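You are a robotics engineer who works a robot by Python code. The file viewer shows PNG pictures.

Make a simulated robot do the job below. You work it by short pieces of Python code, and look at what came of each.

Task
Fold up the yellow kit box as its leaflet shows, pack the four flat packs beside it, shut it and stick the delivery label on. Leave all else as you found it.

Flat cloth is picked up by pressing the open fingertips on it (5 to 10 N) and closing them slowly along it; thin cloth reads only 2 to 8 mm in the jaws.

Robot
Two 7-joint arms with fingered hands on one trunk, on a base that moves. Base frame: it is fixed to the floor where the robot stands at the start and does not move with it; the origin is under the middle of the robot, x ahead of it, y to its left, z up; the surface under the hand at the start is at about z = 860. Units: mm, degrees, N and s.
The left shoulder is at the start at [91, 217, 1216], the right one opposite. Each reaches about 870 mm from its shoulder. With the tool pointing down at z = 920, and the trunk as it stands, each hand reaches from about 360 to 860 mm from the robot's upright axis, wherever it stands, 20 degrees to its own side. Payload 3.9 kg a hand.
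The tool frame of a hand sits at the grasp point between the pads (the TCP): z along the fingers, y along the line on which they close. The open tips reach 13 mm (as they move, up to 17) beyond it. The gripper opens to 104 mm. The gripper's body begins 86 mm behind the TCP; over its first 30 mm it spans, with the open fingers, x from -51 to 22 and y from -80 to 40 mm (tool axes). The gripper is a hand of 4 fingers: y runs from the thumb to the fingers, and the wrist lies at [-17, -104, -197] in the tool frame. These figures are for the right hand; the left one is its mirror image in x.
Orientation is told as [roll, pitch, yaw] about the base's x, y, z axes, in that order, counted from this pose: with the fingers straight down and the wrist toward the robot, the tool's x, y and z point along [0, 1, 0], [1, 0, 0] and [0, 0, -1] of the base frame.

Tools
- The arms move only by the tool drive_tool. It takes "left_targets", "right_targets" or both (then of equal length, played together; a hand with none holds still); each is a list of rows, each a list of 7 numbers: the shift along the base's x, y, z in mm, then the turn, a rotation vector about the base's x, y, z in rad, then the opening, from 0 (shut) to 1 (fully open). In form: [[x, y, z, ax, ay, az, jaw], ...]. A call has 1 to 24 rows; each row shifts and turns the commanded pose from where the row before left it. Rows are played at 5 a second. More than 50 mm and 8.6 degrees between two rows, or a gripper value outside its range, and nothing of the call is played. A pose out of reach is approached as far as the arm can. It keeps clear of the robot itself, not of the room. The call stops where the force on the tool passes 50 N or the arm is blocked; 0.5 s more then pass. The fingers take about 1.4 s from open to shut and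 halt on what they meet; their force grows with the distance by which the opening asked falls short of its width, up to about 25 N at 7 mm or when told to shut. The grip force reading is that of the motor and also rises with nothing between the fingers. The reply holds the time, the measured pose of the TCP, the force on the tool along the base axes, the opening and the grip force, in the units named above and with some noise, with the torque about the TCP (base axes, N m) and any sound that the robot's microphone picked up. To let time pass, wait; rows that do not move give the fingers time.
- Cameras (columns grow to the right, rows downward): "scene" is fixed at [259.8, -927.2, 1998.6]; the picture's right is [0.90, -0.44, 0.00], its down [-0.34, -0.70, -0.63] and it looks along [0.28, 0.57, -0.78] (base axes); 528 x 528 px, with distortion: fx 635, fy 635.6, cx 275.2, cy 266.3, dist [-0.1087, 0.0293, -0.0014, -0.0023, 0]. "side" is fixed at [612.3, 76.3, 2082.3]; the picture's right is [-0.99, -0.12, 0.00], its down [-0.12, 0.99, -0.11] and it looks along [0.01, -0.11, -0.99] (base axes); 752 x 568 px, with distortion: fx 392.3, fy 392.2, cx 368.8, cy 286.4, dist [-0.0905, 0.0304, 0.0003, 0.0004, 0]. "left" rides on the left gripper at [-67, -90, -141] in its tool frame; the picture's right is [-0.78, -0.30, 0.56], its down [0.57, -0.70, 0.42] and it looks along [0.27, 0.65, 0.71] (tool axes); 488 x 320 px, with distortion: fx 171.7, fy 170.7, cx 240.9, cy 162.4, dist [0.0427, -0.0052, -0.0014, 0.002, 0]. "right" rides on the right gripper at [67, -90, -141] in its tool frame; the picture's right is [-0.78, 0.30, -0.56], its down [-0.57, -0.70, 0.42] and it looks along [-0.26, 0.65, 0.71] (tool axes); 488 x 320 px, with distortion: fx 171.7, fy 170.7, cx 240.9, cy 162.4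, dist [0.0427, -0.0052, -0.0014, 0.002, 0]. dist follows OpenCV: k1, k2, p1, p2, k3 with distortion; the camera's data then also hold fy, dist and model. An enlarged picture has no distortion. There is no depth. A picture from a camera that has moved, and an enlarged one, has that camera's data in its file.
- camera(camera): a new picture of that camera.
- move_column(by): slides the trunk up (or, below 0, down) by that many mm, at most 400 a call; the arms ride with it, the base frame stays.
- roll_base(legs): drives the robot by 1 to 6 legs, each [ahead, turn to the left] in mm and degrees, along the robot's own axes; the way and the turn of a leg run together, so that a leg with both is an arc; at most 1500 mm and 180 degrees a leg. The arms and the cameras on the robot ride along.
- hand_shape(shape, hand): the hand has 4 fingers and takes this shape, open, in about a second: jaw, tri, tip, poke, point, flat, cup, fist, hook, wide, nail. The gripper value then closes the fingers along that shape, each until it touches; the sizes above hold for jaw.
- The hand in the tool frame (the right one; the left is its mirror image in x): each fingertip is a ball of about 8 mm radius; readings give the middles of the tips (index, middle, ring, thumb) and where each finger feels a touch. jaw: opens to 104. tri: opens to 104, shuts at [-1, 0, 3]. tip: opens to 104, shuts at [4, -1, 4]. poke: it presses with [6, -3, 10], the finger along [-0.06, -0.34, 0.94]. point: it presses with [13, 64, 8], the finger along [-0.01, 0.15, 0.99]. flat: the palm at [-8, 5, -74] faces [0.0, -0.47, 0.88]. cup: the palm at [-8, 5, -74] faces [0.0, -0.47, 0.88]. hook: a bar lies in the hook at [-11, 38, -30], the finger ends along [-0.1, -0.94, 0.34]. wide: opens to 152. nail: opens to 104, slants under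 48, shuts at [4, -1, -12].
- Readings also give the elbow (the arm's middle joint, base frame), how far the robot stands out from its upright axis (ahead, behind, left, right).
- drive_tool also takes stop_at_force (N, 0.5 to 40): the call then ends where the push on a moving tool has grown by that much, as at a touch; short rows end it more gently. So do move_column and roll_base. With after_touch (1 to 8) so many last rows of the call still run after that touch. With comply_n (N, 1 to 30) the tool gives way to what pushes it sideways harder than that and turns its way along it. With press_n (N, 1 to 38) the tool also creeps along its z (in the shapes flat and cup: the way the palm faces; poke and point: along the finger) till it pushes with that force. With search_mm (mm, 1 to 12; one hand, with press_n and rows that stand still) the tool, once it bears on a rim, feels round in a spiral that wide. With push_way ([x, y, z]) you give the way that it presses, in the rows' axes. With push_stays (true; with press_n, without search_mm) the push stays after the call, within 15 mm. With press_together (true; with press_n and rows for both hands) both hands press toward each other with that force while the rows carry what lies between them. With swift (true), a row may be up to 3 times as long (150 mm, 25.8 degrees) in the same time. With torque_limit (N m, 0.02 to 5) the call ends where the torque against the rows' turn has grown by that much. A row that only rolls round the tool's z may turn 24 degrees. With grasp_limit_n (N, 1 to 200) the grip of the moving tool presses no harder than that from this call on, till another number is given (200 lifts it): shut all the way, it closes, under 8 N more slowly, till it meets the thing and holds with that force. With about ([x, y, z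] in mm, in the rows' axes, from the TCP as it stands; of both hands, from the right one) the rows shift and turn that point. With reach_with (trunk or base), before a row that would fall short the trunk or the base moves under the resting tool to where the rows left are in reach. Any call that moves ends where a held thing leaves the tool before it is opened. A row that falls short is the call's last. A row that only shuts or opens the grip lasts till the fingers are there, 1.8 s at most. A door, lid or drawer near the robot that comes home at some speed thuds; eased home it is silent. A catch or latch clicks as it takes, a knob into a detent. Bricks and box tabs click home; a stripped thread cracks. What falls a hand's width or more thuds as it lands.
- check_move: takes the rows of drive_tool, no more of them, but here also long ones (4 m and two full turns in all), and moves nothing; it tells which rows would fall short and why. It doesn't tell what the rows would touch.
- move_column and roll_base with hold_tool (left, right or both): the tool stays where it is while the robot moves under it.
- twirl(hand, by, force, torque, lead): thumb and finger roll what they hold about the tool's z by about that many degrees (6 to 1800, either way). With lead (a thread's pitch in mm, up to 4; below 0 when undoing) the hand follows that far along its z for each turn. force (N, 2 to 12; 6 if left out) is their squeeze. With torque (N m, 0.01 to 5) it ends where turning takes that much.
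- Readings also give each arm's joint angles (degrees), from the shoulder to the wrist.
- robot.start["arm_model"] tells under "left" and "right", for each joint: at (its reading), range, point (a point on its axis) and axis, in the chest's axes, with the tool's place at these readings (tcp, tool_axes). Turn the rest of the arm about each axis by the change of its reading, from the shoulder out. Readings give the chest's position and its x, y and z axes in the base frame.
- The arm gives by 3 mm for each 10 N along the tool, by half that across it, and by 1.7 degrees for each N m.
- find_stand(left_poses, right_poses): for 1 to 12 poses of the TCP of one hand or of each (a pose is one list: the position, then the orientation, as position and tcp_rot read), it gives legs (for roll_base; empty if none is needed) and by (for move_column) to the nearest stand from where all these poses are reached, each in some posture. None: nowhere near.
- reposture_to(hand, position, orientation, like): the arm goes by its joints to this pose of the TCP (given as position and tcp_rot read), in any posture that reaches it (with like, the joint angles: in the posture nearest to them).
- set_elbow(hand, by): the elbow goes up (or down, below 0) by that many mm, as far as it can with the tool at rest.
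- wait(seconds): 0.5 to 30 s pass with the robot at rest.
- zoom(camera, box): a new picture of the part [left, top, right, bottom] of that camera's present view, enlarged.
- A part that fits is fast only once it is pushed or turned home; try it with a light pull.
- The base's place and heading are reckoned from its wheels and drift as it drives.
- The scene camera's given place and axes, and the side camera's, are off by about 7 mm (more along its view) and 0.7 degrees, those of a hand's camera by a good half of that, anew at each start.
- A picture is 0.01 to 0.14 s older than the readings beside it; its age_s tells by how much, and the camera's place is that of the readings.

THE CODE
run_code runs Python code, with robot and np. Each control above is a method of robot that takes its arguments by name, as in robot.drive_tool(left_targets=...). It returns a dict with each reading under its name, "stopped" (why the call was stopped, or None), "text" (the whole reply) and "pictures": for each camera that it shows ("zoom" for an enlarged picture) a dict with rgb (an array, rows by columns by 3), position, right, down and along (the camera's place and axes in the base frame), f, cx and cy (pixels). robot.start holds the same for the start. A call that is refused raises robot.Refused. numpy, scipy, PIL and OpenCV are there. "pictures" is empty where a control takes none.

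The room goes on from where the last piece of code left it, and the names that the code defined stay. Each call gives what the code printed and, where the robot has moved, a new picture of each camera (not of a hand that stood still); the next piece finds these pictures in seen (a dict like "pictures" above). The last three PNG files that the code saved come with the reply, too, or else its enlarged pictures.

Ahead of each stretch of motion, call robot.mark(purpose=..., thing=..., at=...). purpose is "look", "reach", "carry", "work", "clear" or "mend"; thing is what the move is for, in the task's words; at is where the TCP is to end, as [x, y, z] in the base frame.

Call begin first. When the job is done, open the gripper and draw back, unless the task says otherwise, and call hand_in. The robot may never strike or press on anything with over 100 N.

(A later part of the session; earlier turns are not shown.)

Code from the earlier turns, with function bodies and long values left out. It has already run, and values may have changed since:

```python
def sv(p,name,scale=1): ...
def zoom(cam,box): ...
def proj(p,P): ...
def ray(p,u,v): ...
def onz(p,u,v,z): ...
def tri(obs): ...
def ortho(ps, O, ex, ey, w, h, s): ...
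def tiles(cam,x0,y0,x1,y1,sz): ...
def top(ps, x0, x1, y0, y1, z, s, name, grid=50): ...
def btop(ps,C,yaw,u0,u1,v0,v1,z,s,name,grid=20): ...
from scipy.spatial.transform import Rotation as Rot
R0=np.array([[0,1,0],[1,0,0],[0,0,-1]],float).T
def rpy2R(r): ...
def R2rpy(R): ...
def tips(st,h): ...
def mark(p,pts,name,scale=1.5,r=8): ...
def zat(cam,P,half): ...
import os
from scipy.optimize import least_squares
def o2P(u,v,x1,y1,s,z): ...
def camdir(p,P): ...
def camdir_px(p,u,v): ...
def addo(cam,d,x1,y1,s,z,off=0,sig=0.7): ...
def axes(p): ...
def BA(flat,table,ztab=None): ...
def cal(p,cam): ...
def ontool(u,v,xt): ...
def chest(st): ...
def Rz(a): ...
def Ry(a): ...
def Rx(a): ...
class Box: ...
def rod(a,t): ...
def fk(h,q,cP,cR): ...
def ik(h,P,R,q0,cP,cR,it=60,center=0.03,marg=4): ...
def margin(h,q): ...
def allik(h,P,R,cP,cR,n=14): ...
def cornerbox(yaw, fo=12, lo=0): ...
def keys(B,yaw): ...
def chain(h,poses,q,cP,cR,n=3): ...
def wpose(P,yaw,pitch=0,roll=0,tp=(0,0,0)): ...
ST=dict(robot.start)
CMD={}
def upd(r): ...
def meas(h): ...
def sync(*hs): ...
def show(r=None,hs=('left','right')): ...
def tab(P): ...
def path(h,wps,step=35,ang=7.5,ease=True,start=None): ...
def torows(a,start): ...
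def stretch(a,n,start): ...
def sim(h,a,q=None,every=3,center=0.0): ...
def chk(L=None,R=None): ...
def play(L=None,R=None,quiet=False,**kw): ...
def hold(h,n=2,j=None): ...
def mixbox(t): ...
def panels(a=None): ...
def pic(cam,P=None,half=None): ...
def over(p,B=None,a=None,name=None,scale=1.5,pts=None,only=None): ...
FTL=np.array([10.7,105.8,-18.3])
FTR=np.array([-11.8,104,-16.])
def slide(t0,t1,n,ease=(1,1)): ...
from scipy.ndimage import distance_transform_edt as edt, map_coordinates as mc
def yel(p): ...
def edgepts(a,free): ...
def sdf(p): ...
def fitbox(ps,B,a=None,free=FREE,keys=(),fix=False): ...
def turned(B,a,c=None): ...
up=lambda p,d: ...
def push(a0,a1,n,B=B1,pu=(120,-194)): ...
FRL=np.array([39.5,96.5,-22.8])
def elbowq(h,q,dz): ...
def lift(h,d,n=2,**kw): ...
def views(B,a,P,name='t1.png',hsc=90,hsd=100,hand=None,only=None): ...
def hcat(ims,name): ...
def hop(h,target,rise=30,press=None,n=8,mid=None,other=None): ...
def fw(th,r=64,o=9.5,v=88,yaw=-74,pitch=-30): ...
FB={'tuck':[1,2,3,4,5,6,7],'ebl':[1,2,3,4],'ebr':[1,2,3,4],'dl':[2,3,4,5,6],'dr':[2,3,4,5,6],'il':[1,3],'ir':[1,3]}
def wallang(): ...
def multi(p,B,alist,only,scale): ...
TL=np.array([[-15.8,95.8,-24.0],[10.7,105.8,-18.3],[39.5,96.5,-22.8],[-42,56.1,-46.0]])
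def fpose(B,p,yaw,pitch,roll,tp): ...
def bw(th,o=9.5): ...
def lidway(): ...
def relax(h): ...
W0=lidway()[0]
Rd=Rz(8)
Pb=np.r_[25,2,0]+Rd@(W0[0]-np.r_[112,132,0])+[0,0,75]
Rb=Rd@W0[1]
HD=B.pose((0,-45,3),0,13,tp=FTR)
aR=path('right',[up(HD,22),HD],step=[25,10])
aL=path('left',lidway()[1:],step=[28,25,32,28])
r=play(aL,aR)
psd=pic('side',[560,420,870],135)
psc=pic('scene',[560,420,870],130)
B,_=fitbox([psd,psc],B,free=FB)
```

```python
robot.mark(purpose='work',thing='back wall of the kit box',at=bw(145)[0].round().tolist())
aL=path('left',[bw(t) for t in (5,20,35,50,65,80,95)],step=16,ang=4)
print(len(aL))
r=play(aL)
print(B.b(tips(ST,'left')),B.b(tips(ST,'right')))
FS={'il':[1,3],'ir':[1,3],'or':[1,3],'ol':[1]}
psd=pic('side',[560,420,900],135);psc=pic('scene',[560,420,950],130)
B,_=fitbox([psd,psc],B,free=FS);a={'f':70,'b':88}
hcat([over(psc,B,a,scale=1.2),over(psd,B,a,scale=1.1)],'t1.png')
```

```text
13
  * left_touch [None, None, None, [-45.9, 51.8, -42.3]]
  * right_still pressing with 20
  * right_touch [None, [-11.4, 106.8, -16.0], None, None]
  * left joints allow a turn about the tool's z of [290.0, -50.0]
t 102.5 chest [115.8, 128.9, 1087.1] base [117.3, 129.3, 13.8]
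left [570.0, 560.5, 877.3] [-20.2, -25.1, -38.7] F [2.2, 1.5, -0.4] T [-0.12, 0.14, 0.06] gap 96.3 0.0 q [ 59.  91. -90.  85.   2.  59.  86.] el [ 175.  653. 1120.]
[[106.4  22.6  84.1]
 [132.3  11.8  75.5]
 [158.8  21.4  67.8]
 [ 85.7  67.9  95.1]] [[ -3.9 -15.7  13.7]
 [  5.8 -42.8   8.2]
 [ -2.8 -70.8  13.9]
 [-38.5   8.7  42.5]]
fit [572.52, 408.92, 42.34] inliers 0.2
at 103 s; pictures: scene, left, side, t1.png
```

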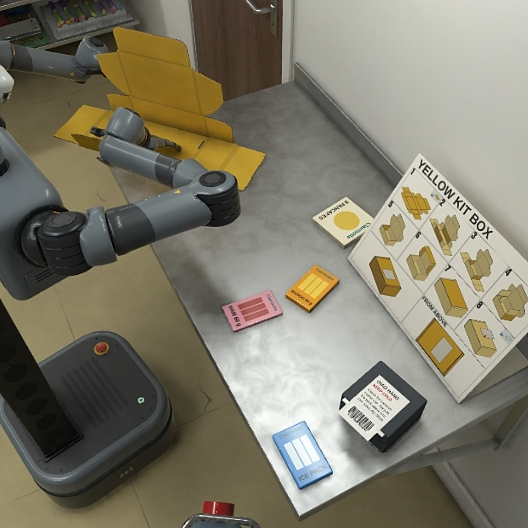

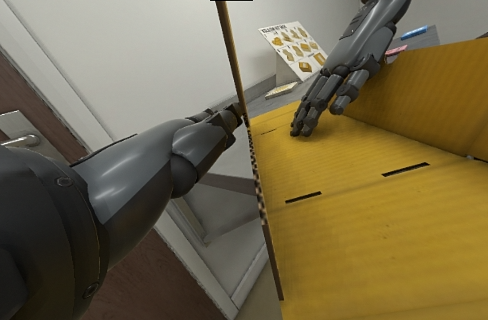

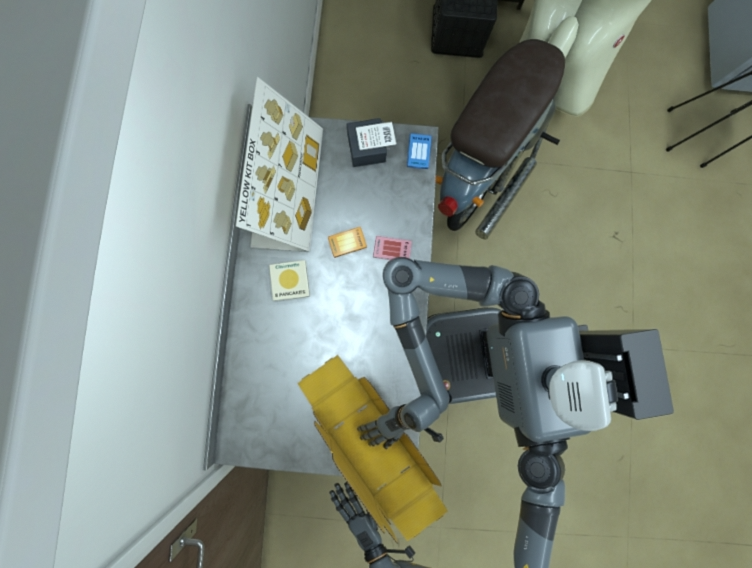

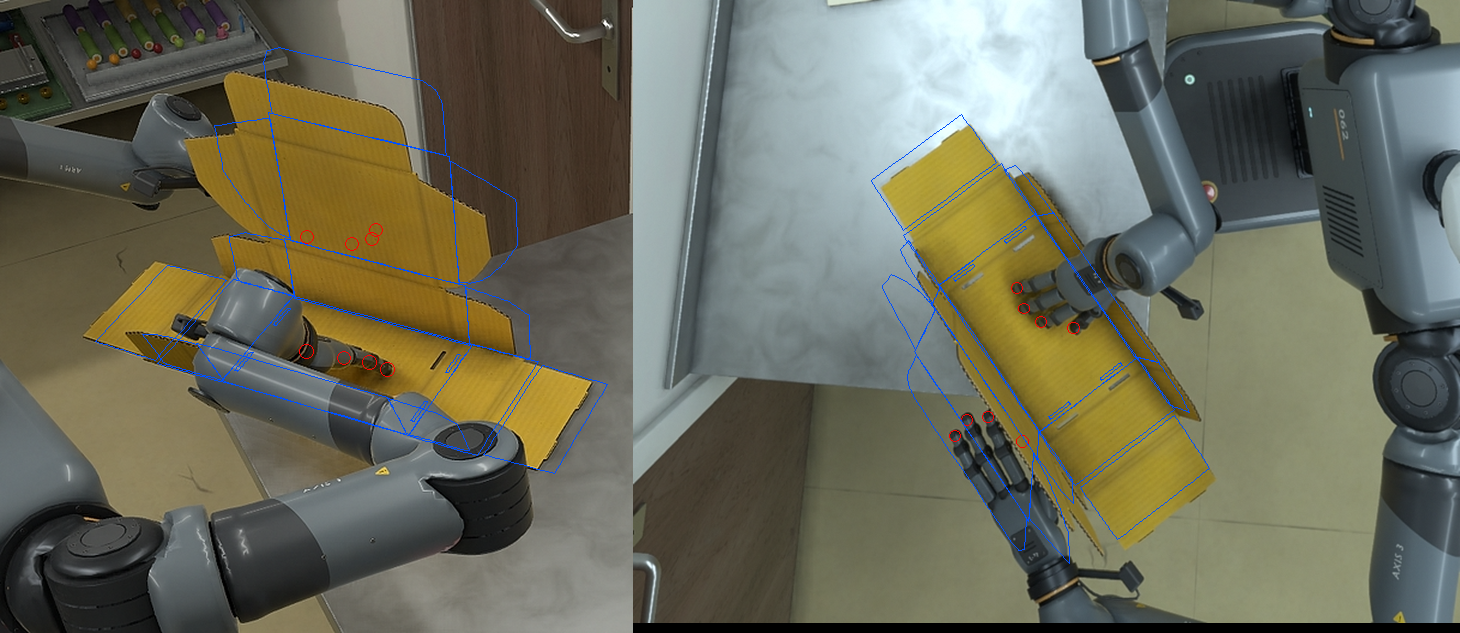

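```python
FS={'il':[1,2,3],'ir':[1,2,3],'or':[1,3]}
B,_=fitbox([psd,psc],Box(560,420.3,42.2),free=FS)
if np.linalg.norm(B.c[:2]-[560,420.3])<6:
    aL=path('left',[bw(t) for t in (108,120,132,144)],step=15,ang=4)
    r=play(aL+[aL[-1]])
    print(B.b(tips(ST,'left')),B.b(tips(ST,'right')))
    psd=pic('side',[520,420,900],120);psc=pic('scene',[540,400,950],100)
    a={'f':68,'b':136,'lid':-4}
    hcat([over(psc,B,a,scale=1.1),over(psd,B,a,scale=1.0),over(pic('left'),B,a,scale=1.4)],'t1.png')
```

```text
fit [561.05, 421.54, 41.99] inliers 0.25
  dev left [2.  1.1 3.6] 1.5
  * left_touch [None, None, None, [-45.0, 59.4, -39.2]]
  * right_still pressing with 20
  * right_touch [None, [-11.3, 105.8, -14.9], None, None]
  * left joints allow a turn about the tool's z of [290.0, -50.0]
t 105.0 chest [115.9, 128.9, 1087.2] base [117.4, 129.4, 13.8]
left [506.9, 508.3, 855.6] [-30.9, -19.7, -35.8] F [7.0, 6.2, 7.2] T [-0.7, 0.36, 0.34] gap 96.3 0.1 q [ 56.  97. -92.  98.  -1.  56.  92.] el [ 149.  652. 1133.]
[[33.  22.2 55.9]
 [56.7 11.7 42. ]
 [81.5 21.4 30.1]
 [16.3 66.5 72.1]] [[ -5.3 -15.8  14. ]
 [  4.6 -42.8   8.6]
 [ -4.  -70.9  14.3]
 [-40.    8.6  42.7]]
at 105 s; pictures: scene, left, side, t1.png
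```

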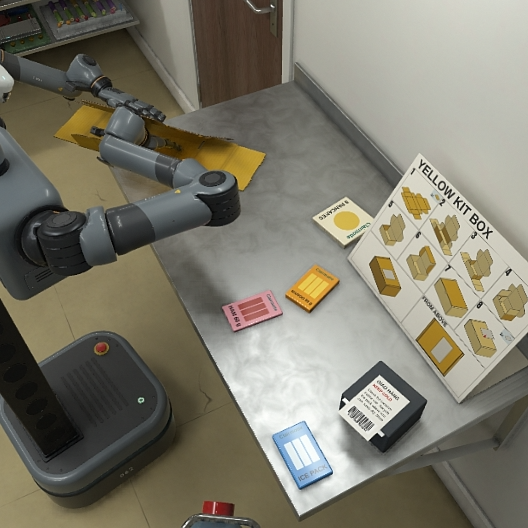

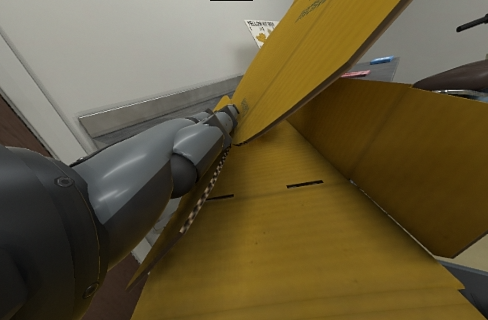

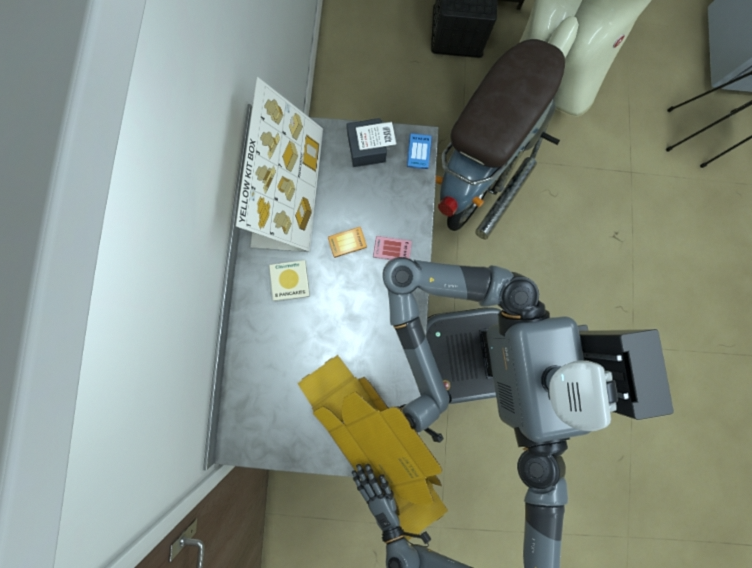

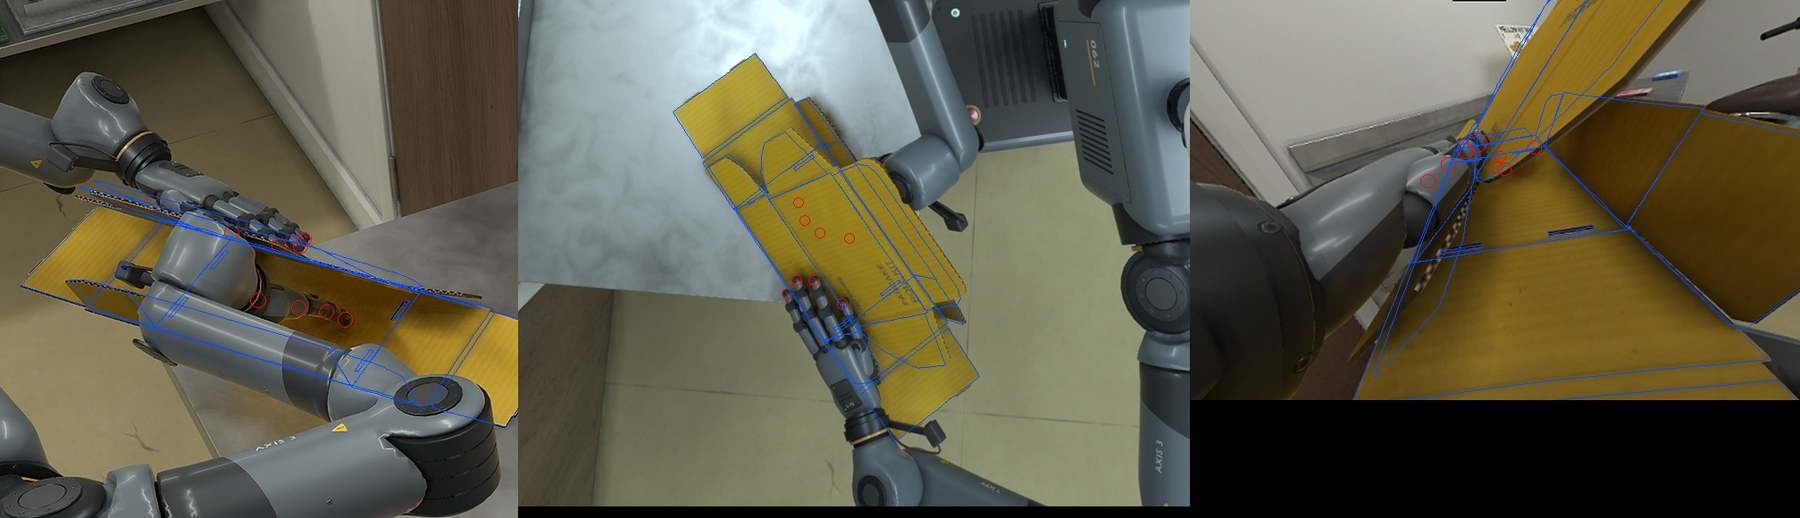

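```python
def ear(side,phi,th,r=38,yaw=-90,pitch=-22,o=9.5,rho=None,T=TL,s=1):
    sg=1 if side=='b' else -1;t=np.radians(th);f=np.radians(phi)
    er=np.array([sg*np.cos(t),0,np.sin(t)]);n=np.array([-sg*np.sin(t),0,np.cos(t)]);vv=np.array([0,s,0.])
    e=np.cos(f)*vv+np.sin(f)*n;oo=np.sin(f)*vv-np.cos(f)*n
    Rb=Rz(yaw*s)@Ry(pitch)@R0;p=T@Rb.T;pm=p[1]
    rho=np.interp(phi,[0,45,69,90,109,135],[48,38,42,56,66,80]) if rho is None else rho
    O=np.array([82*sg,115*s,1.5])+er*(r-pm@er)+e*(rho-pm@e)+oo*(o-(p[:3]@oo).min())
    return B.w(O),B.R@Rb
aL=path('left',[bw(128),bw(105),bw(82),fpose(B,(170,75,62),-90,-24,-5,FTL),fpose(B,(152,168,42),-90,-22,0,FTL)],step=[22,28,28,32,28])
sim('left',aL,every=4)
robot.mark(purpose='reach',thing='rear left ear of the kit box',at=aL[-1][0].round().tolist())
r=play(aL);sync('left')
print(B.b(tips(ST,'left')))
psd=pic('side',[560,420,900],135);psc=pic('scene',[560,420,950],130)
B,_=fitbox([psd,psc],B,free=FS)
al=[{'b':66},{'b':72},{'b':78}]
hcat([multi(pic('scene',B.w((100,-100,100)),55),B,al,('b','ebr','lid','dr'),1.3),over(psd,B,{'f':68,'b':72},scale=1.1)],'t1.png')
```

```text
l 0 [511. 512. 859.] [ 56.  96. -91.  96.  -2.  57.  92.] e 0 el [ 150.  652. 1133.] wr [457. 694. 976.]
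  l 4 [591. 573. 873.] [ 58.  87. -88.  79.   3.  60.  82.] e 0 el [ 189.  651. 1109.] wr [502. 743. 988.]
  l 8 [547. 671. 857.] [ 54.  91. -89.  71.   1.  66.  70.] e 0 el [ 167.  653. 1115.] wr [449. 817. 995.]
  l 11 [493. 709. 844.] [ 49.  97. -90.  72.   4.  69.  61.] e 0 el [ 138.  653. 1126.] wr [391. 847. 987.]
  * right_still pressing with 20
  * right_touch [None, [-10.7, 106.3, -14.9], None, None]
  * left joints allow a turn about the tool's z of [260.0, -80.0]
t 108.4 chest [117.0, 129.3, 1093.1] base [117.3, 129.3, 13.8]
left [493.3, 707.6, 843.1] [-0.3, -22.0, -47.6] F [0.2, 0.2, -0.1] T [0.01, 0.01, 0.06] gap 96.3 0.1 q [ 46.  96. -87.  72.   3.  69.  61.] el [ 138.  656. 1126.]
[[125.4 178.4  42. ]
 [152.8 167.8  41. ]
 [180.3 177.3  42.6]
 [100.4 223.8  49. ]]
fit [559.92, 420.28, 42.22] inliers 0.29
at 109 s; pictures: scene, left, side, t1.png
```

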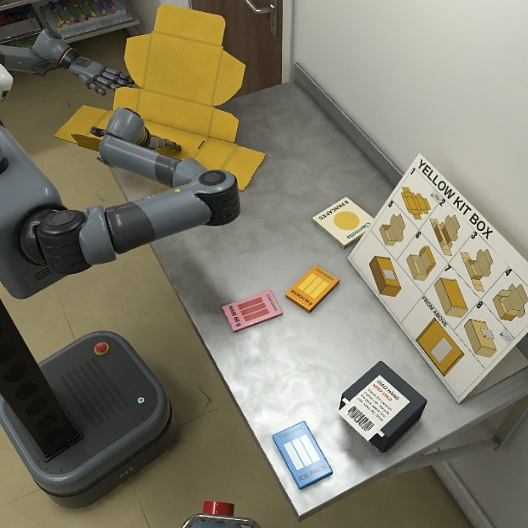

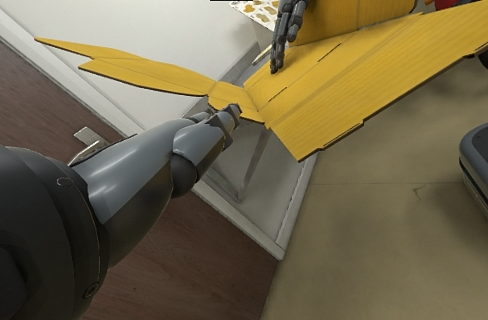

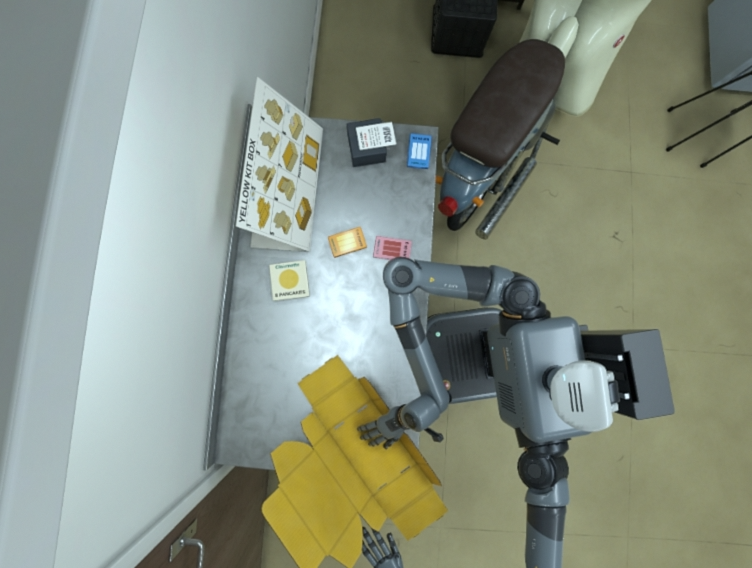

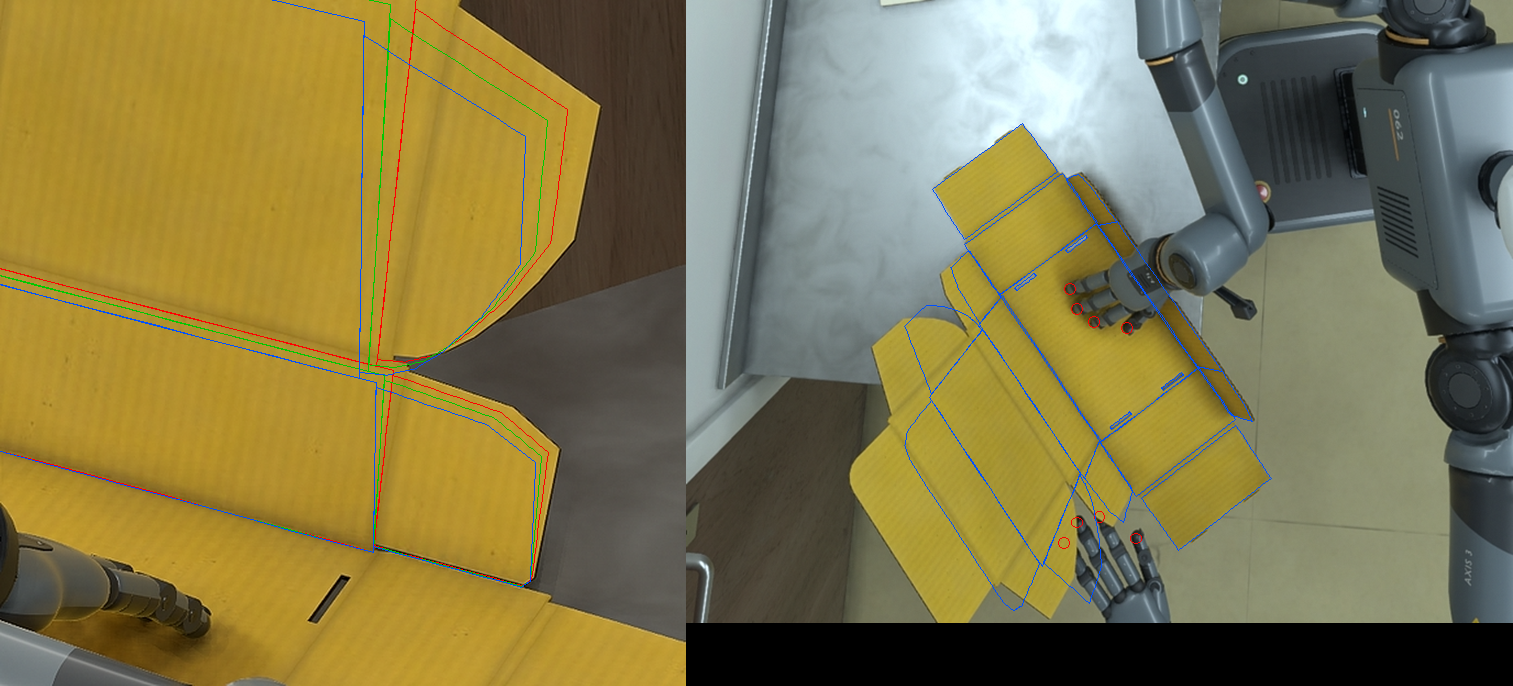

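```python
FLID={'tuck':[1,2,3,4,5,6,7],'ebl':[1,2,3,4],'ebr':[1,2,3,4],'dl':[2,3,4,5,6],'dr':[2,3,4,5,6]}
psd=pic('side',[600,480,950],135);psc=pic('scene',[620,470,980],110)
_,a=fitbox([psd,psc],B,{'f':68,'b':56,'lid':0,'tuck':0},free=FLID,keys=('b','lid','tuck'),fix=True)
hcat([over(psc,B,a,scale=1.2),over(psd,B,a,scale=1.1)],'t1.png')
import glob
fs=sorted(glob.glob('*_zoom.*'),key=os.path.getmtime);print(fs[-24:]);print(os.listdir('.')[:10])
```

```text
fit [559.92, -9791.82, 721.86, 55.17, -0.1, 0.77] inliers 0.44
[]
['l1.png', 'now.json', '.link', 'leaf.png', 'l2.png', '.new', 'box2.png', '.mark', 't3.png', '.shown']
at 109 s; pictures: t1.png
```

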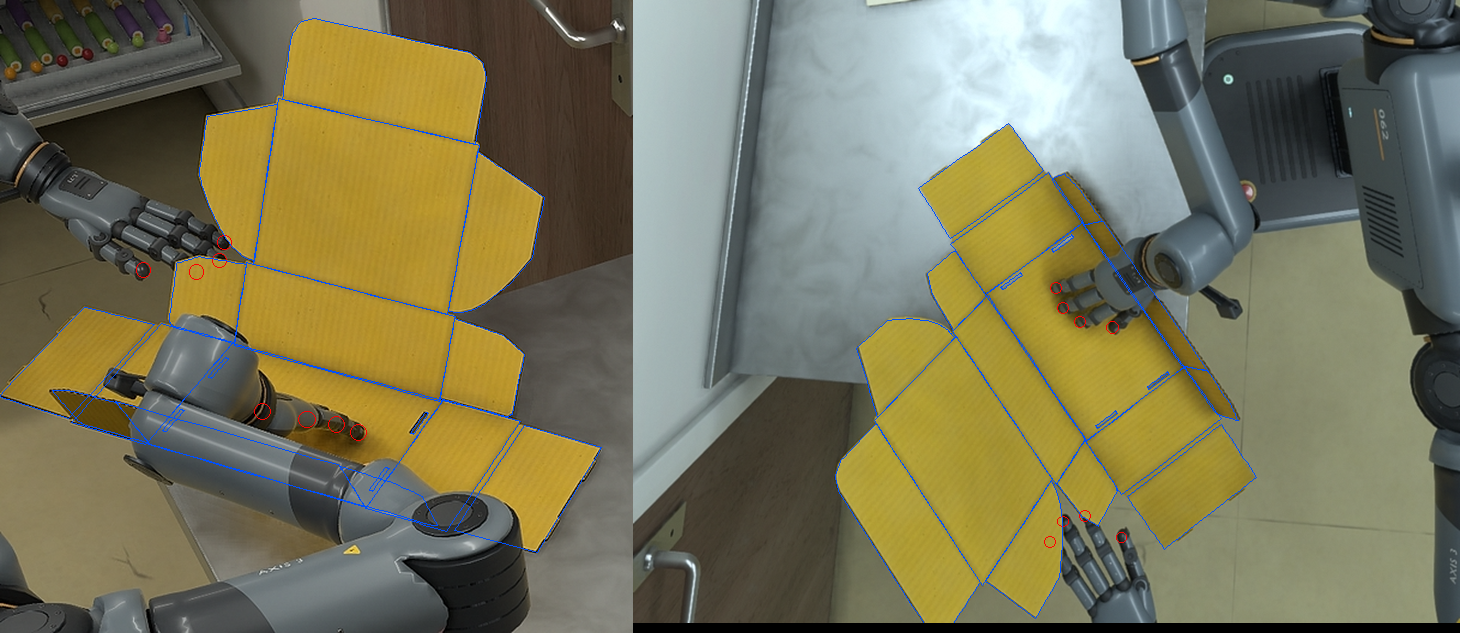

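```python
robot.mark(purpose='work',thing='back wall of the kit box',at=bw(147)[0].round().tolist())
aL=path('left',[fpose(B,(190,150,40),-90,-30,0,FTL),bw(44),bw(70),bw(95),bw(120),bw(135),bw(148)],step=[25,32,24,24,22,16,12],ang=6)
print(len(aL))
r=play(aL,quiet=True)
def thumbang():
    t=B.b(tips(ST,'left'))[3];rr=np.hypot(t[2]-1.5,82-t[0]);return round(180-np.degrees(np.arctan2(t[2]-1.5,82-t[0]))+np.degrees(np.arcsin(8.5/rr)),1)
for i in range(4):
    r=upd(robot.wait(seconds=2));F=np.array(r['left_mean force']);print(ST['t'],(F@B.R).round(2).tolist(),round(np.linalg.norm(F),2),thumbang(),r.get('left_touch'),r.get('right_mean force'))
psd=pic('side',[520,420,900],120);psc=pic('scene',[540,400,950],100)
a={'f':68,'b':139,'lid':2}
hcat([over(psc,B,a,scale=1.1),over(psd,B,a,scale=1.0),over(pic('left'),B,a,scale=1.4)],'t1.png')
```

```text
17
  dev left [2.8 4.5 7.2] 1.6
114.4 [8.37, 0.87, 11.94] 14.61 138.4 [None, None, None, [-41.3, 60.7, -38.3]] [1.26, -0.81, 20.77]
116.4 [6.48, 1.68, 12.12] 13.85 139.0 [[-18.0, 92.3, -19.2], None, None, [-41.4, 56.6, -40.3]] [2.03, 0.15, 20.37]
118.4 [6.77, 1.7, 11.69] 13.62 138.4 [[-18.0, 93.5, -17.2], None, None, [-41.8, 60.9, -38.3]] [1.97, 0.06, 20.33]
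120.4 [7.11, 1.46, 11.4] 13.51 138.5 [None, None, None, [-41.7, 59.4, -39.5]] [1.46, -0.36, 20.23]
at 120 s; pictures: scene, left, side, t1.png
```

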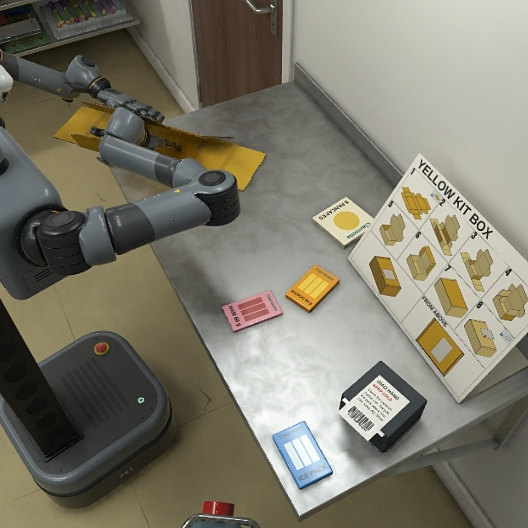

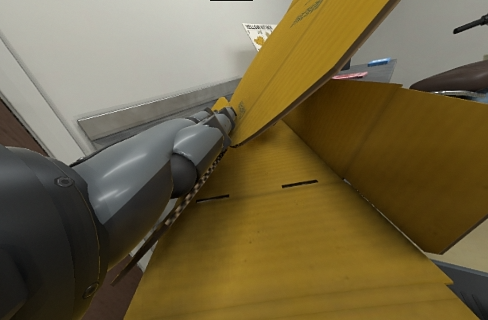

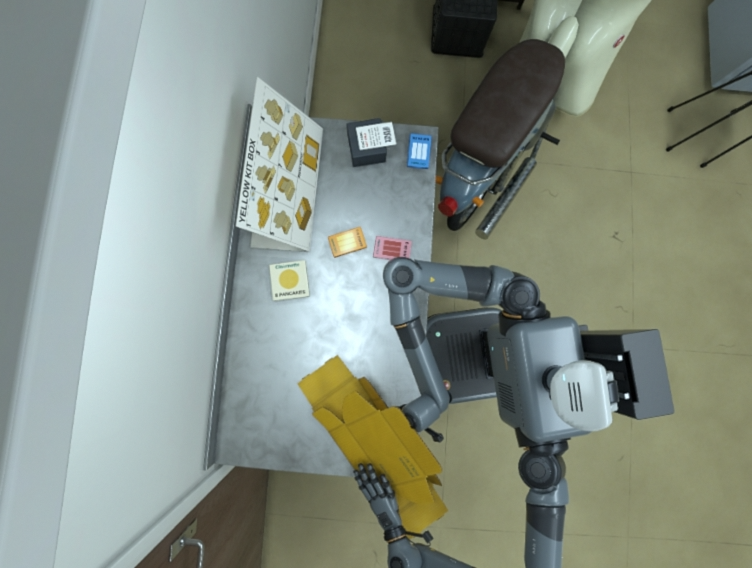

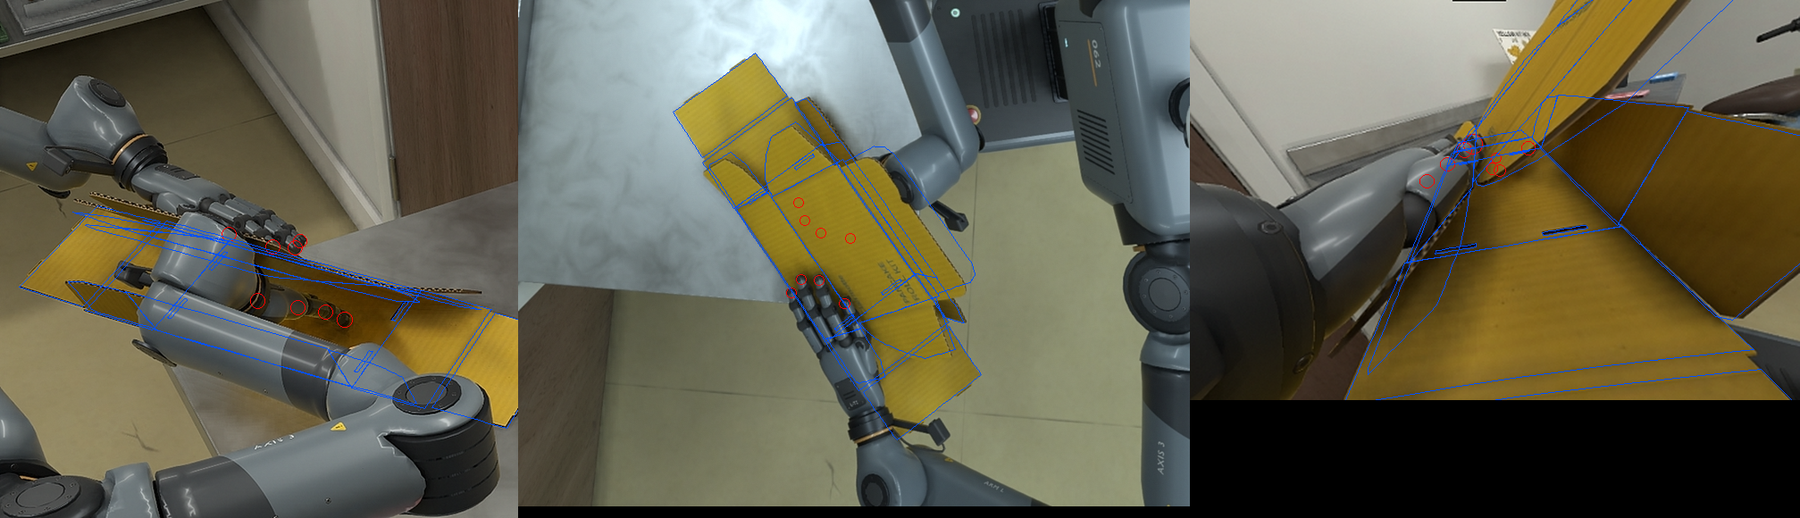

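```python
r=upd(robot.wait(seconds=3));print(np.linalg.norm(r['left_mean force']))
aL=path('left',[bw(128),bw(105),bw(82),fpose(B,(170,75,62),-90,-24,-5,FTL),fpose(B,(156,168,42),-90,-22,0,FTL)],step=[22,28,28,32,28])
robot.mark(purpose='reach',thing='rear left ear of the kit box',at=aL[-1][0].round().tolist())
r=play(aL);sync('left')
print(B.b(tips(ST,'left')))
psd=pic('side',[600,480,950],135);psc=pic('scene',[620,470,980],110)
B,_=fitbox([psd,psc],B,free=FS)
_,a=fitbox([psd,psc],B,{'f':68,'b':64,'lid':0,'tuck':0},free=FLID,keys=('b','lid','tuck'),fix=True)
hcat([over(psc,B,a,scale=1.2),over(psd,B,a,scale=1.1)],'t1.png')
```

```text
13.292324853087214
  dev left [-1.9 -2.  -2.5] 0.4
  * right_still pressing with 20
  * right_touch [None, [-11.4, 106.5, -14.5], None, None]
  * left joints allow a turn about the tool's z of [260.0, -80.0]
t 126.2 chest [116.8, 128.1, 1090.6] base [117.3, 129.4, 13.8]
left [491.4, 707.9, 841.9] [0.2, -22.2, -48.1] F [0.1, -0.8, -0.3] T [0.04, -0.01, 0.0] gap 96.0 0.0 q [ 48.  97. -90.  72.   4.  69.  59.] el [ 138.  654. 1126.]
[[125.1 180.6  42. ]
 [153.5 168.5  40.6]
 [180.6 178.3  42. ]
 [101.3 224.8  47.6]]
fit [560.14, 420.29, 42.13] inliers 0.29
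fit [560.14, -8567889674.41, 143878155.3, 76.76, 2.15, 438.11] inliers 0.26
at 126 s; pictures: scene, left, side, t1.png
```

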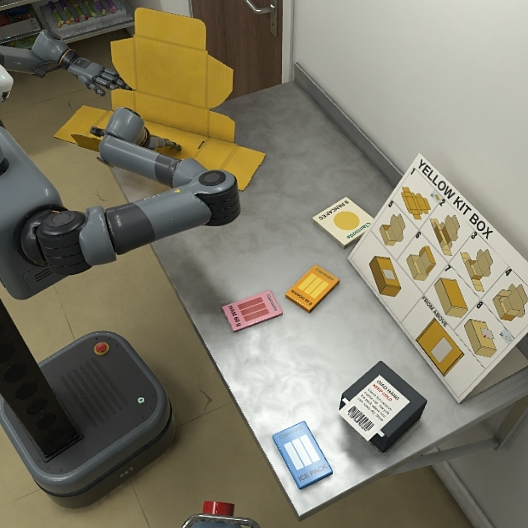

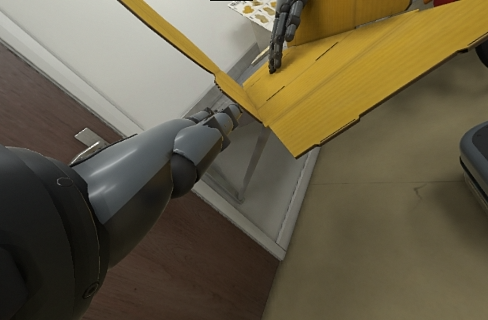

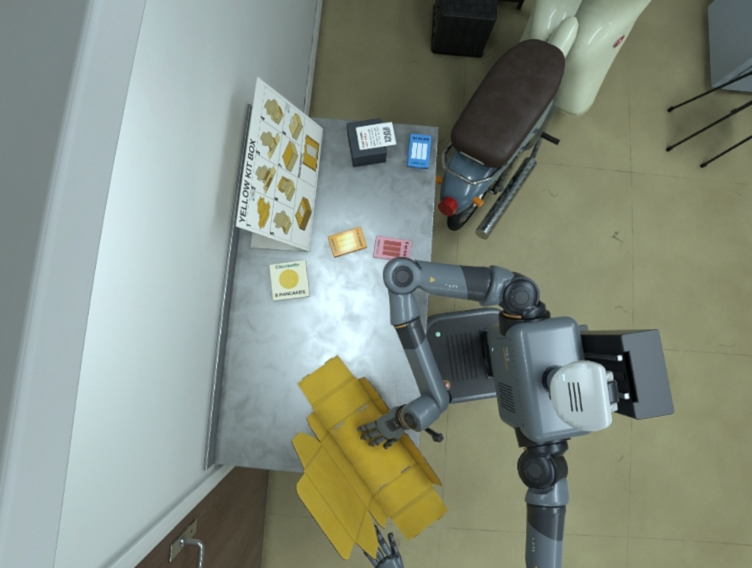

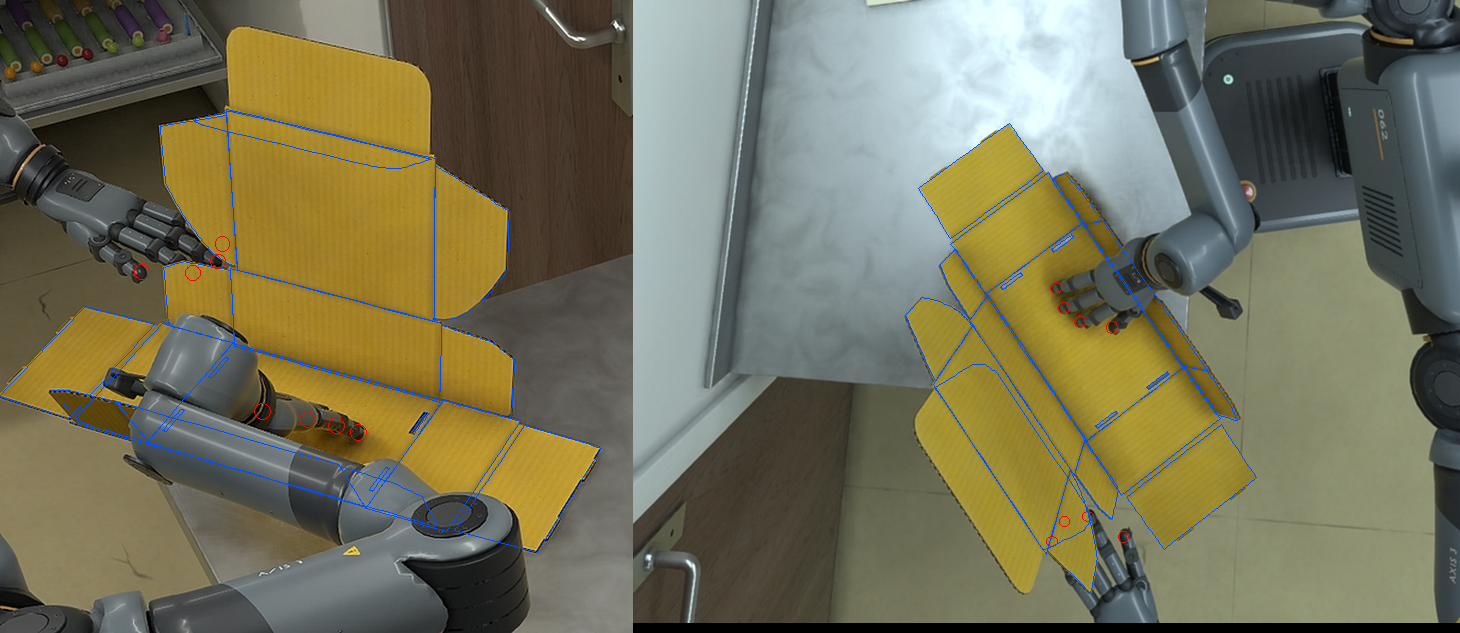

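```python
def fitang(ps,B,a,free,keys):
    D=[sdf(p) for p in ps];pn0=panels(a);cnt={(n,i):max(2,int(np.linalg.norm(pn0[n][i]-pn0[n][(i+1)%len(pn0[n])])/6)) for n,es in free.items() for i in es}
    def res(x):
        pn=panels({**a,**dict(zip(keys,x))});W=B.w(np.concatenate([np.linspace(pn[n][i],pn[n][(i+1)%len(pn[n])],k+2)[1:-1] for (n,i),k in cnt.items()]))
        return np.concatenate([mc(d,proj(p,W)[:,::-1].T,order=1,mode='nearest')*np.linalg.norm(W-p['position'],axis=1) for p,d in zip(ps,D)])
    x0=np.array([a.get(k,0.) for k in keys],float);x=x0.copy()
    for fs in(10,3,1): x=least_squares(res,x,loss='cauchy',f_scale=fs,bounds=(x0-25,x0+25),jac=lambda x:np.array([(res(x+e)-res(x-e))/.8 for e in np.eye(len(x))*.4]).T,max_nfev=20).x
    print('angles',dict(zip(keys,x.round(1).tolist())));return {**a,**dict(zip(keys,x))}
seq=[(0,78),(15,86),(35,88),(55,85),(75,80),(95,75),(112,71),(126,68),(140,65)]
aL=path('left',[ear('b',f,t) for f,t in seq],step=15,ang=5)
for f,t in seq[::2]:
    P,R=ear('b',f,t);print(f,B.b(P+TL@R.T).round().tolist())
sim('left',aL,every=5)
robot.mark(purpose='work',thing='rear left ear of the kit box',at=aL[-1][0].round().tolist())
r=play(aL)
r=upd(robot.wait(seconds=2));F=np.array(r['left_mean force']);print((F@B.R).round(2).tolist(),r.get('left_touch'));print(B.b(tips(ST,'left')))
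a={'f':68,'b':68,'lid':2,'ebl':130}
hcat([over(pic('scene',B.w((50,100,50)),55),B,a,scale=1.1),over(pic('side',B.w((50,100,50)),55),B,a,scale=1.0),over(pic('left'),B,a,scale=1.4)],'t1.png')
```

```text
0 [[98.0, 174.0, 33.0], [125.0, 163.0, 31.0], [154.0, 173.0, 32.0], [72.0, 219.0, 38.0]]
35 [[54.0, 174.0, 41.0], [80.0, 162.0, 40.0], [109.0, 172.0, 40.0], [28.0, 219.0, 47.0]]
75 [[21.0, 147.0, 48.0], [47.0, 136.0, 46.0], [76.0, 146.0, 47.0], [-5.0, 193.0, 53.0]]
112 [[5.0, 110.0, 61.0], [32.0, 99.0, 59.0], [60.0, 109.0, 60.0], [-21.0, 155.0, 66.0]]
140 [[9.0, 80.0, 67.0], [36.0, 68.0, 65.0], [65.0, 79.0, 66.0], [-17.0, 125.0, 72.0]]
  l 0 [487. 701. 838.] [ 48.  98. -90.  74.   5.  68.  59.] e 0 el [ 134.  652. 1131.] wr [385. 839. 980.]
  l 5 [440. 649. 842.] [ 44. 111. -91.  96.   7.  60.  53.] e 0 el [  86.  637. 1174.] wr [338. 787. 986.]
  l 10 [444. 580. 860.] [ 46. 117. -89. 112.   7.  50.  55.] e 0 el [  68.  625. 1196.] wr [ 343.  717. 1003.]
  l 13 [472. 555. 867.] [ 47. 114. -87. 113.   5.  45.  60.] e 0 el [  77.  630. 1188.] wr [ 370.  693. 1010.]
  * left_touch [None, None, [44.3, 106.7, -24.8], None]
  * right_still pressing with 20
  * right_touch [None, [-11.0, 106.5, -15.1], None, None]
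  * left joints allow a turn about the tool's z of [280.0, -50.0]
t 129.5 chest [116.6, 128.1, 1090.6] base [117.3, 129.3, 13.8]
left [471.6, 556.0, 867.0] [0.1, -21.8, -47.9] F [-1.1, 0.4, -0.1] T [-0.02, -0.04, -0.01] gap 96.0 0.0 q [ 45. 114. -85. 113.   5.  45.  60.] el [  80.  632. 1189.]
[-0.45, 0.49, 0.31] [None, None, [44.1, 107.1, -25.2], None]
[[  9.   81.1  65.9]
 [ 36.   70.2  66.1]
 [ 64.8  79.5  68.7]
 [-17.  126.5  73. ]]
at 131 s; pictures: scene, left, side, t1.png
```

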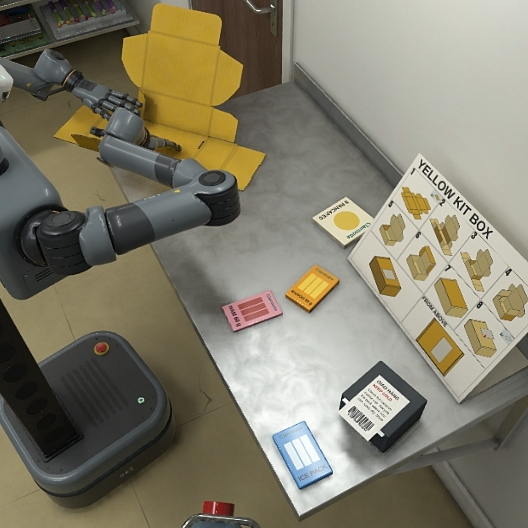

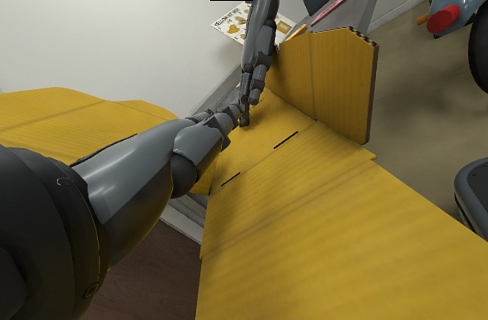

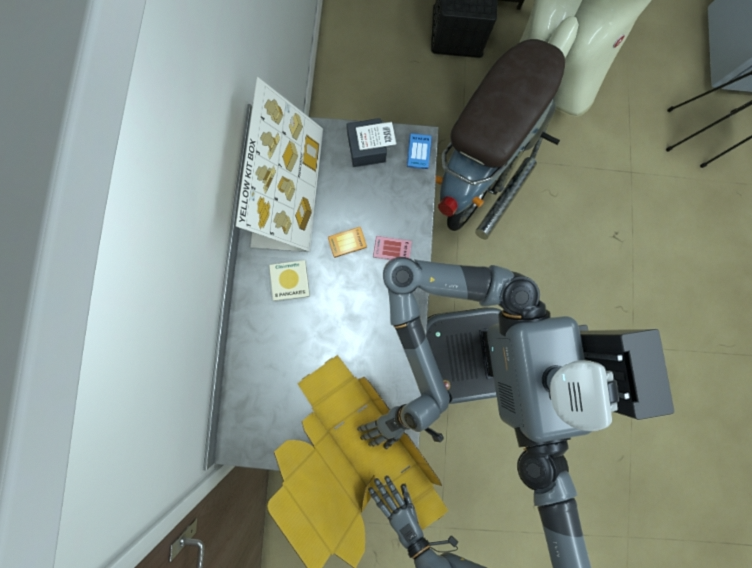

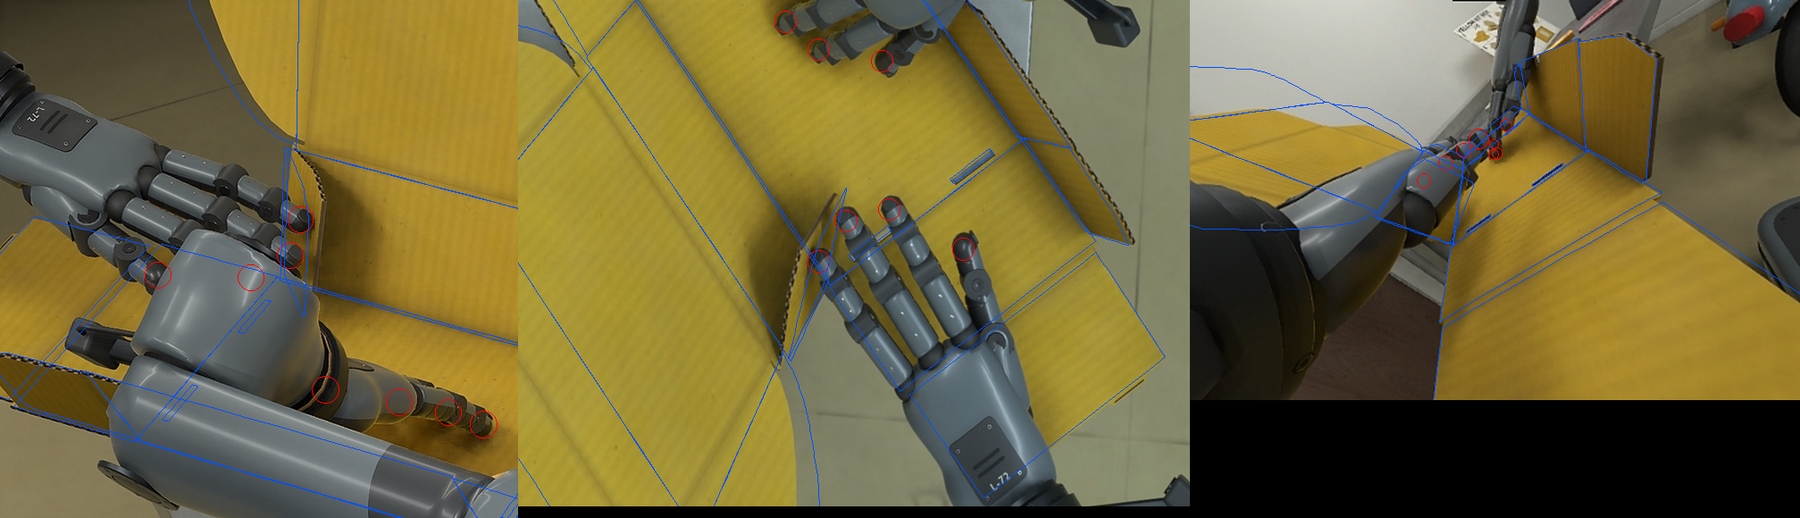

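```python
seqf=[(0,68),(15,68),(35,68),(55,68),(75,68),(95,68),(112,66),(126,64),(138,63)]
for yaw,pitch in((-90,-22),(-100,-26)):
    aL=path('left',[fpose(B,(20,140,58),-90,-22,0,FTL),fpose(B,(-40,200,48),yaw,pitch,0,FTL),fpose(B,(-125,203,38),yaw,pitch,0,FTL),fpose(B,(-150,172,32),yaw,pitch,0,FTL)]+[ear('f',f,t,yaw=yaw,pitch=pitch) for f,t in seqf],step=[30,35,35,25]+[15]*9,ang=5)
    print(len(aL));sim('left',aL,every=3)
for f,t in seqf[::2]:
    P,R=ear('f',f,t,yaw=yaw,pitch=pitch);print(f,B.b(P+TL@R.T).round().tolist())
```

```text
23
  l 0 [461. 568. 866.] [ 45. 115. -86. 112.   6.  47.  58.] e 0 el [  73.  628. 1192.] wr [ 359.  706. 1009.]
  l 3 [379. 601. 857.] [ 41. 125. -93. 114.  10.  57.  46.] e 0 el [  44.  605. 1222.] wr [ 277.  738. 1000.]
  l 6 [278. 575. 844.] [  37.  137. -105.  123.   10.   61.   31.] e 0 el [  15.  566. 1259.] wr [176. 713. 987.]
  l 9 [267. 508. 833.] [  36.  141. -110.  136.    9.   53.   25.] e 0 el [   6.  550. 1270.] wr [165. 646. 976.]
  l 12 [300. 532. 835.] [  38.  136. -105.  131.   11.   53.   31.] e 0 el [  14.  568. 1256.] wr [198. 670. 978.]
  l 15 [339. 543. 849.] [ 39. 133. -99. 128.  11.  51.  38.] e 0 el [  22.  579. 1247.] wr [237. 681. 992.]
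  l 18 [381. 541. 861.] [ 41. 129. -93. 126.  10.  48.  45.] e 0 el [  33.  592. 1235.] wr [ 279.  679. 1005.]
  l 21 [412. 512. 868.] [ 42. 126. -89. 129.  10.  42.  50.] e 0 el [  41.  601. 1227.] wr [ 310.  650. 1011.]
  l 22 [416. 505. 868.] [ 43. 126. -89. 130.  10.  40.  50.] e 0 el [  42.  603. 1225.] wr [ 314.  643. 1012.]
23
  l 0 [461. 568. 867.] [ 45. 116. -86. 112.   6.  47.  58.] e 0 el [  73.  628. 1193.] wr [ 359.  705. 1010.]
  l 3 [380. 606. 853.] [ 40. 121. -93. 108.   8.  62.  45.] e 0 el [  54.  615. 1209.] wr [287. 755. 991.]
  l 6 [284. 574. 837.] [  36.  129. -102.  116.    7.   69.   30.] e 0 el [  34.  592. 1236.] wr [203. 736. 968.]
  l 9 [284. 516. 824.] [  35.  131. -104.  127.    6.   60.   26.] e 0 el [  29.  586. 1242.] wr [203. 678. 955.]
  l 12 [316. 542. 830.] [  37.  127. -100.  121.    7.   62.   32.] e 0 el [  38.  599. 1228.] wr [235. 704. 961.]
  l 15 [356. 552. 844.] [ 39. 124. -95. 117.   7.  61.  39.] e 0 el [  47.  608. 1218.] wr [274. 713. 975.]
  l 18 [397. 548. 856.] [ 41. 119. -90. 115.   6.  59.  46.] e 0 el [  59.  619. 1204.] wr [316. 709. 987.]
  l 21 [426. 516. 861.] [ 43. 117. -88. 118.   5.  52.  50.] e 0 el [  68.  625. 1196.] wr [345. 677. 992.]
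  l 22 [430. 509. 861.] [ 43. 116. -87. 119.   5.  51.  51.] e 0 el [  69.  626. 1195.] wr [348. 670. 992.]
0 [[-155.0, 179.0, 23.0], [-131.0, 163.0, 23.0], [-101.0, 168.0, 23.0], [-173.0, 228.0, 26.0]]
35 [[-121.0, 181.0, 37.0], [-97.0, 165.0, 36.0], [-67.0, 170.0, 36.0], [-139.0, 230.0, 39.0]]
75 [[-82.0, 154.0, 53.0], [-58.0, 138.0, 52.0], [-28.0, 143.0, 52.0], [-100.0, 203.0, 55.0]]
112 [[-61.0, 114.0, 64.0], [-37.0, 98.0, 63.0], [-7.0, 104.0, 63.0], [-79.0, 164.0, 66.0]]
138 [[-66.0, 81.0, 65.0], [-42.0, 65.0, 65.0], [-12.0, 70.0, 65.0], [-84.0, 130.0, 68.0]]
at 131 s; pictures: none, as the robot has not moved
```

```python
upd(robot.wait(seconds=2))
yaw,pitch=-98,-25
aL=path('left',[fpose(B,(20,140,58),-90,-22,0,FTL),fpose(B,(-40,203,48),yaw,pitch,0,FTL),fpose(B,(-125,206,38),yaw,pitch,0,FTL),fpose(B,(-150,174,32),yaw,pitch,0,FTL)]+[ear('f',f,t,yaw=yaw,pitch=pitch) for f,t in seqf],step=[30,35,35,25]+[15]*9,ang=5)
robot.mark(purpose='work',thing='front left ear of the kit box',at=aL[-1][0].round().tolist())
r=play(aL)
r=upd(robot.wait(seconds=3));F=np.array(r['left_mean force']);print((F@B.R).round(2).tolist(),r.get('left_touch'));print(B.b(tips(ST,'left')))
a={'f':62,'b':75,'lid':2,'ebl':75,'efl':133}
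hcat([over(pic('scene',B.w((0,100,50)),55),B,a,scale=1.1),over(pic('side',B.w((0,100,50)),55),B,a,scale=1.0),over(pic('left'),B,a,scale=1.4)],'t1.png')
```

```text
* left_touch [[-21.8, 103.4, -22.5], None, None, None]
  * right_still pressing with 20
  * right_touch [None, [-11.5, 106.2, -14.8], None, None]
  * left joints allow a turn about the tool's z of [270.0, -50.0]
t 138.5 chest [116.8, 128.2, 1090.7] base [117.3, 129.3, 13.8]
left [426.2, 509.2, 860.8] [0.2, -24.9, -55.8] F [-0.6, 0.1, 0.0] T [-0.07, 0.0, 0.01] gap 96.0 0.1 q [ 46. 119. -91. 122.   5.  48.  51.] el [  62.  621. 1204.]
[0.44, 0.5, 0.1] [[-22.2, 104.1, -22.8], None, None, None]
[[-66.8  82.8  63.7]
 [-41.3  67.1  63.8]
 [-12.9  74.4  61.5]
 [-86.2 131.8  68.5]]
at 142 s; pictures: scene, left, side, t1.png
```

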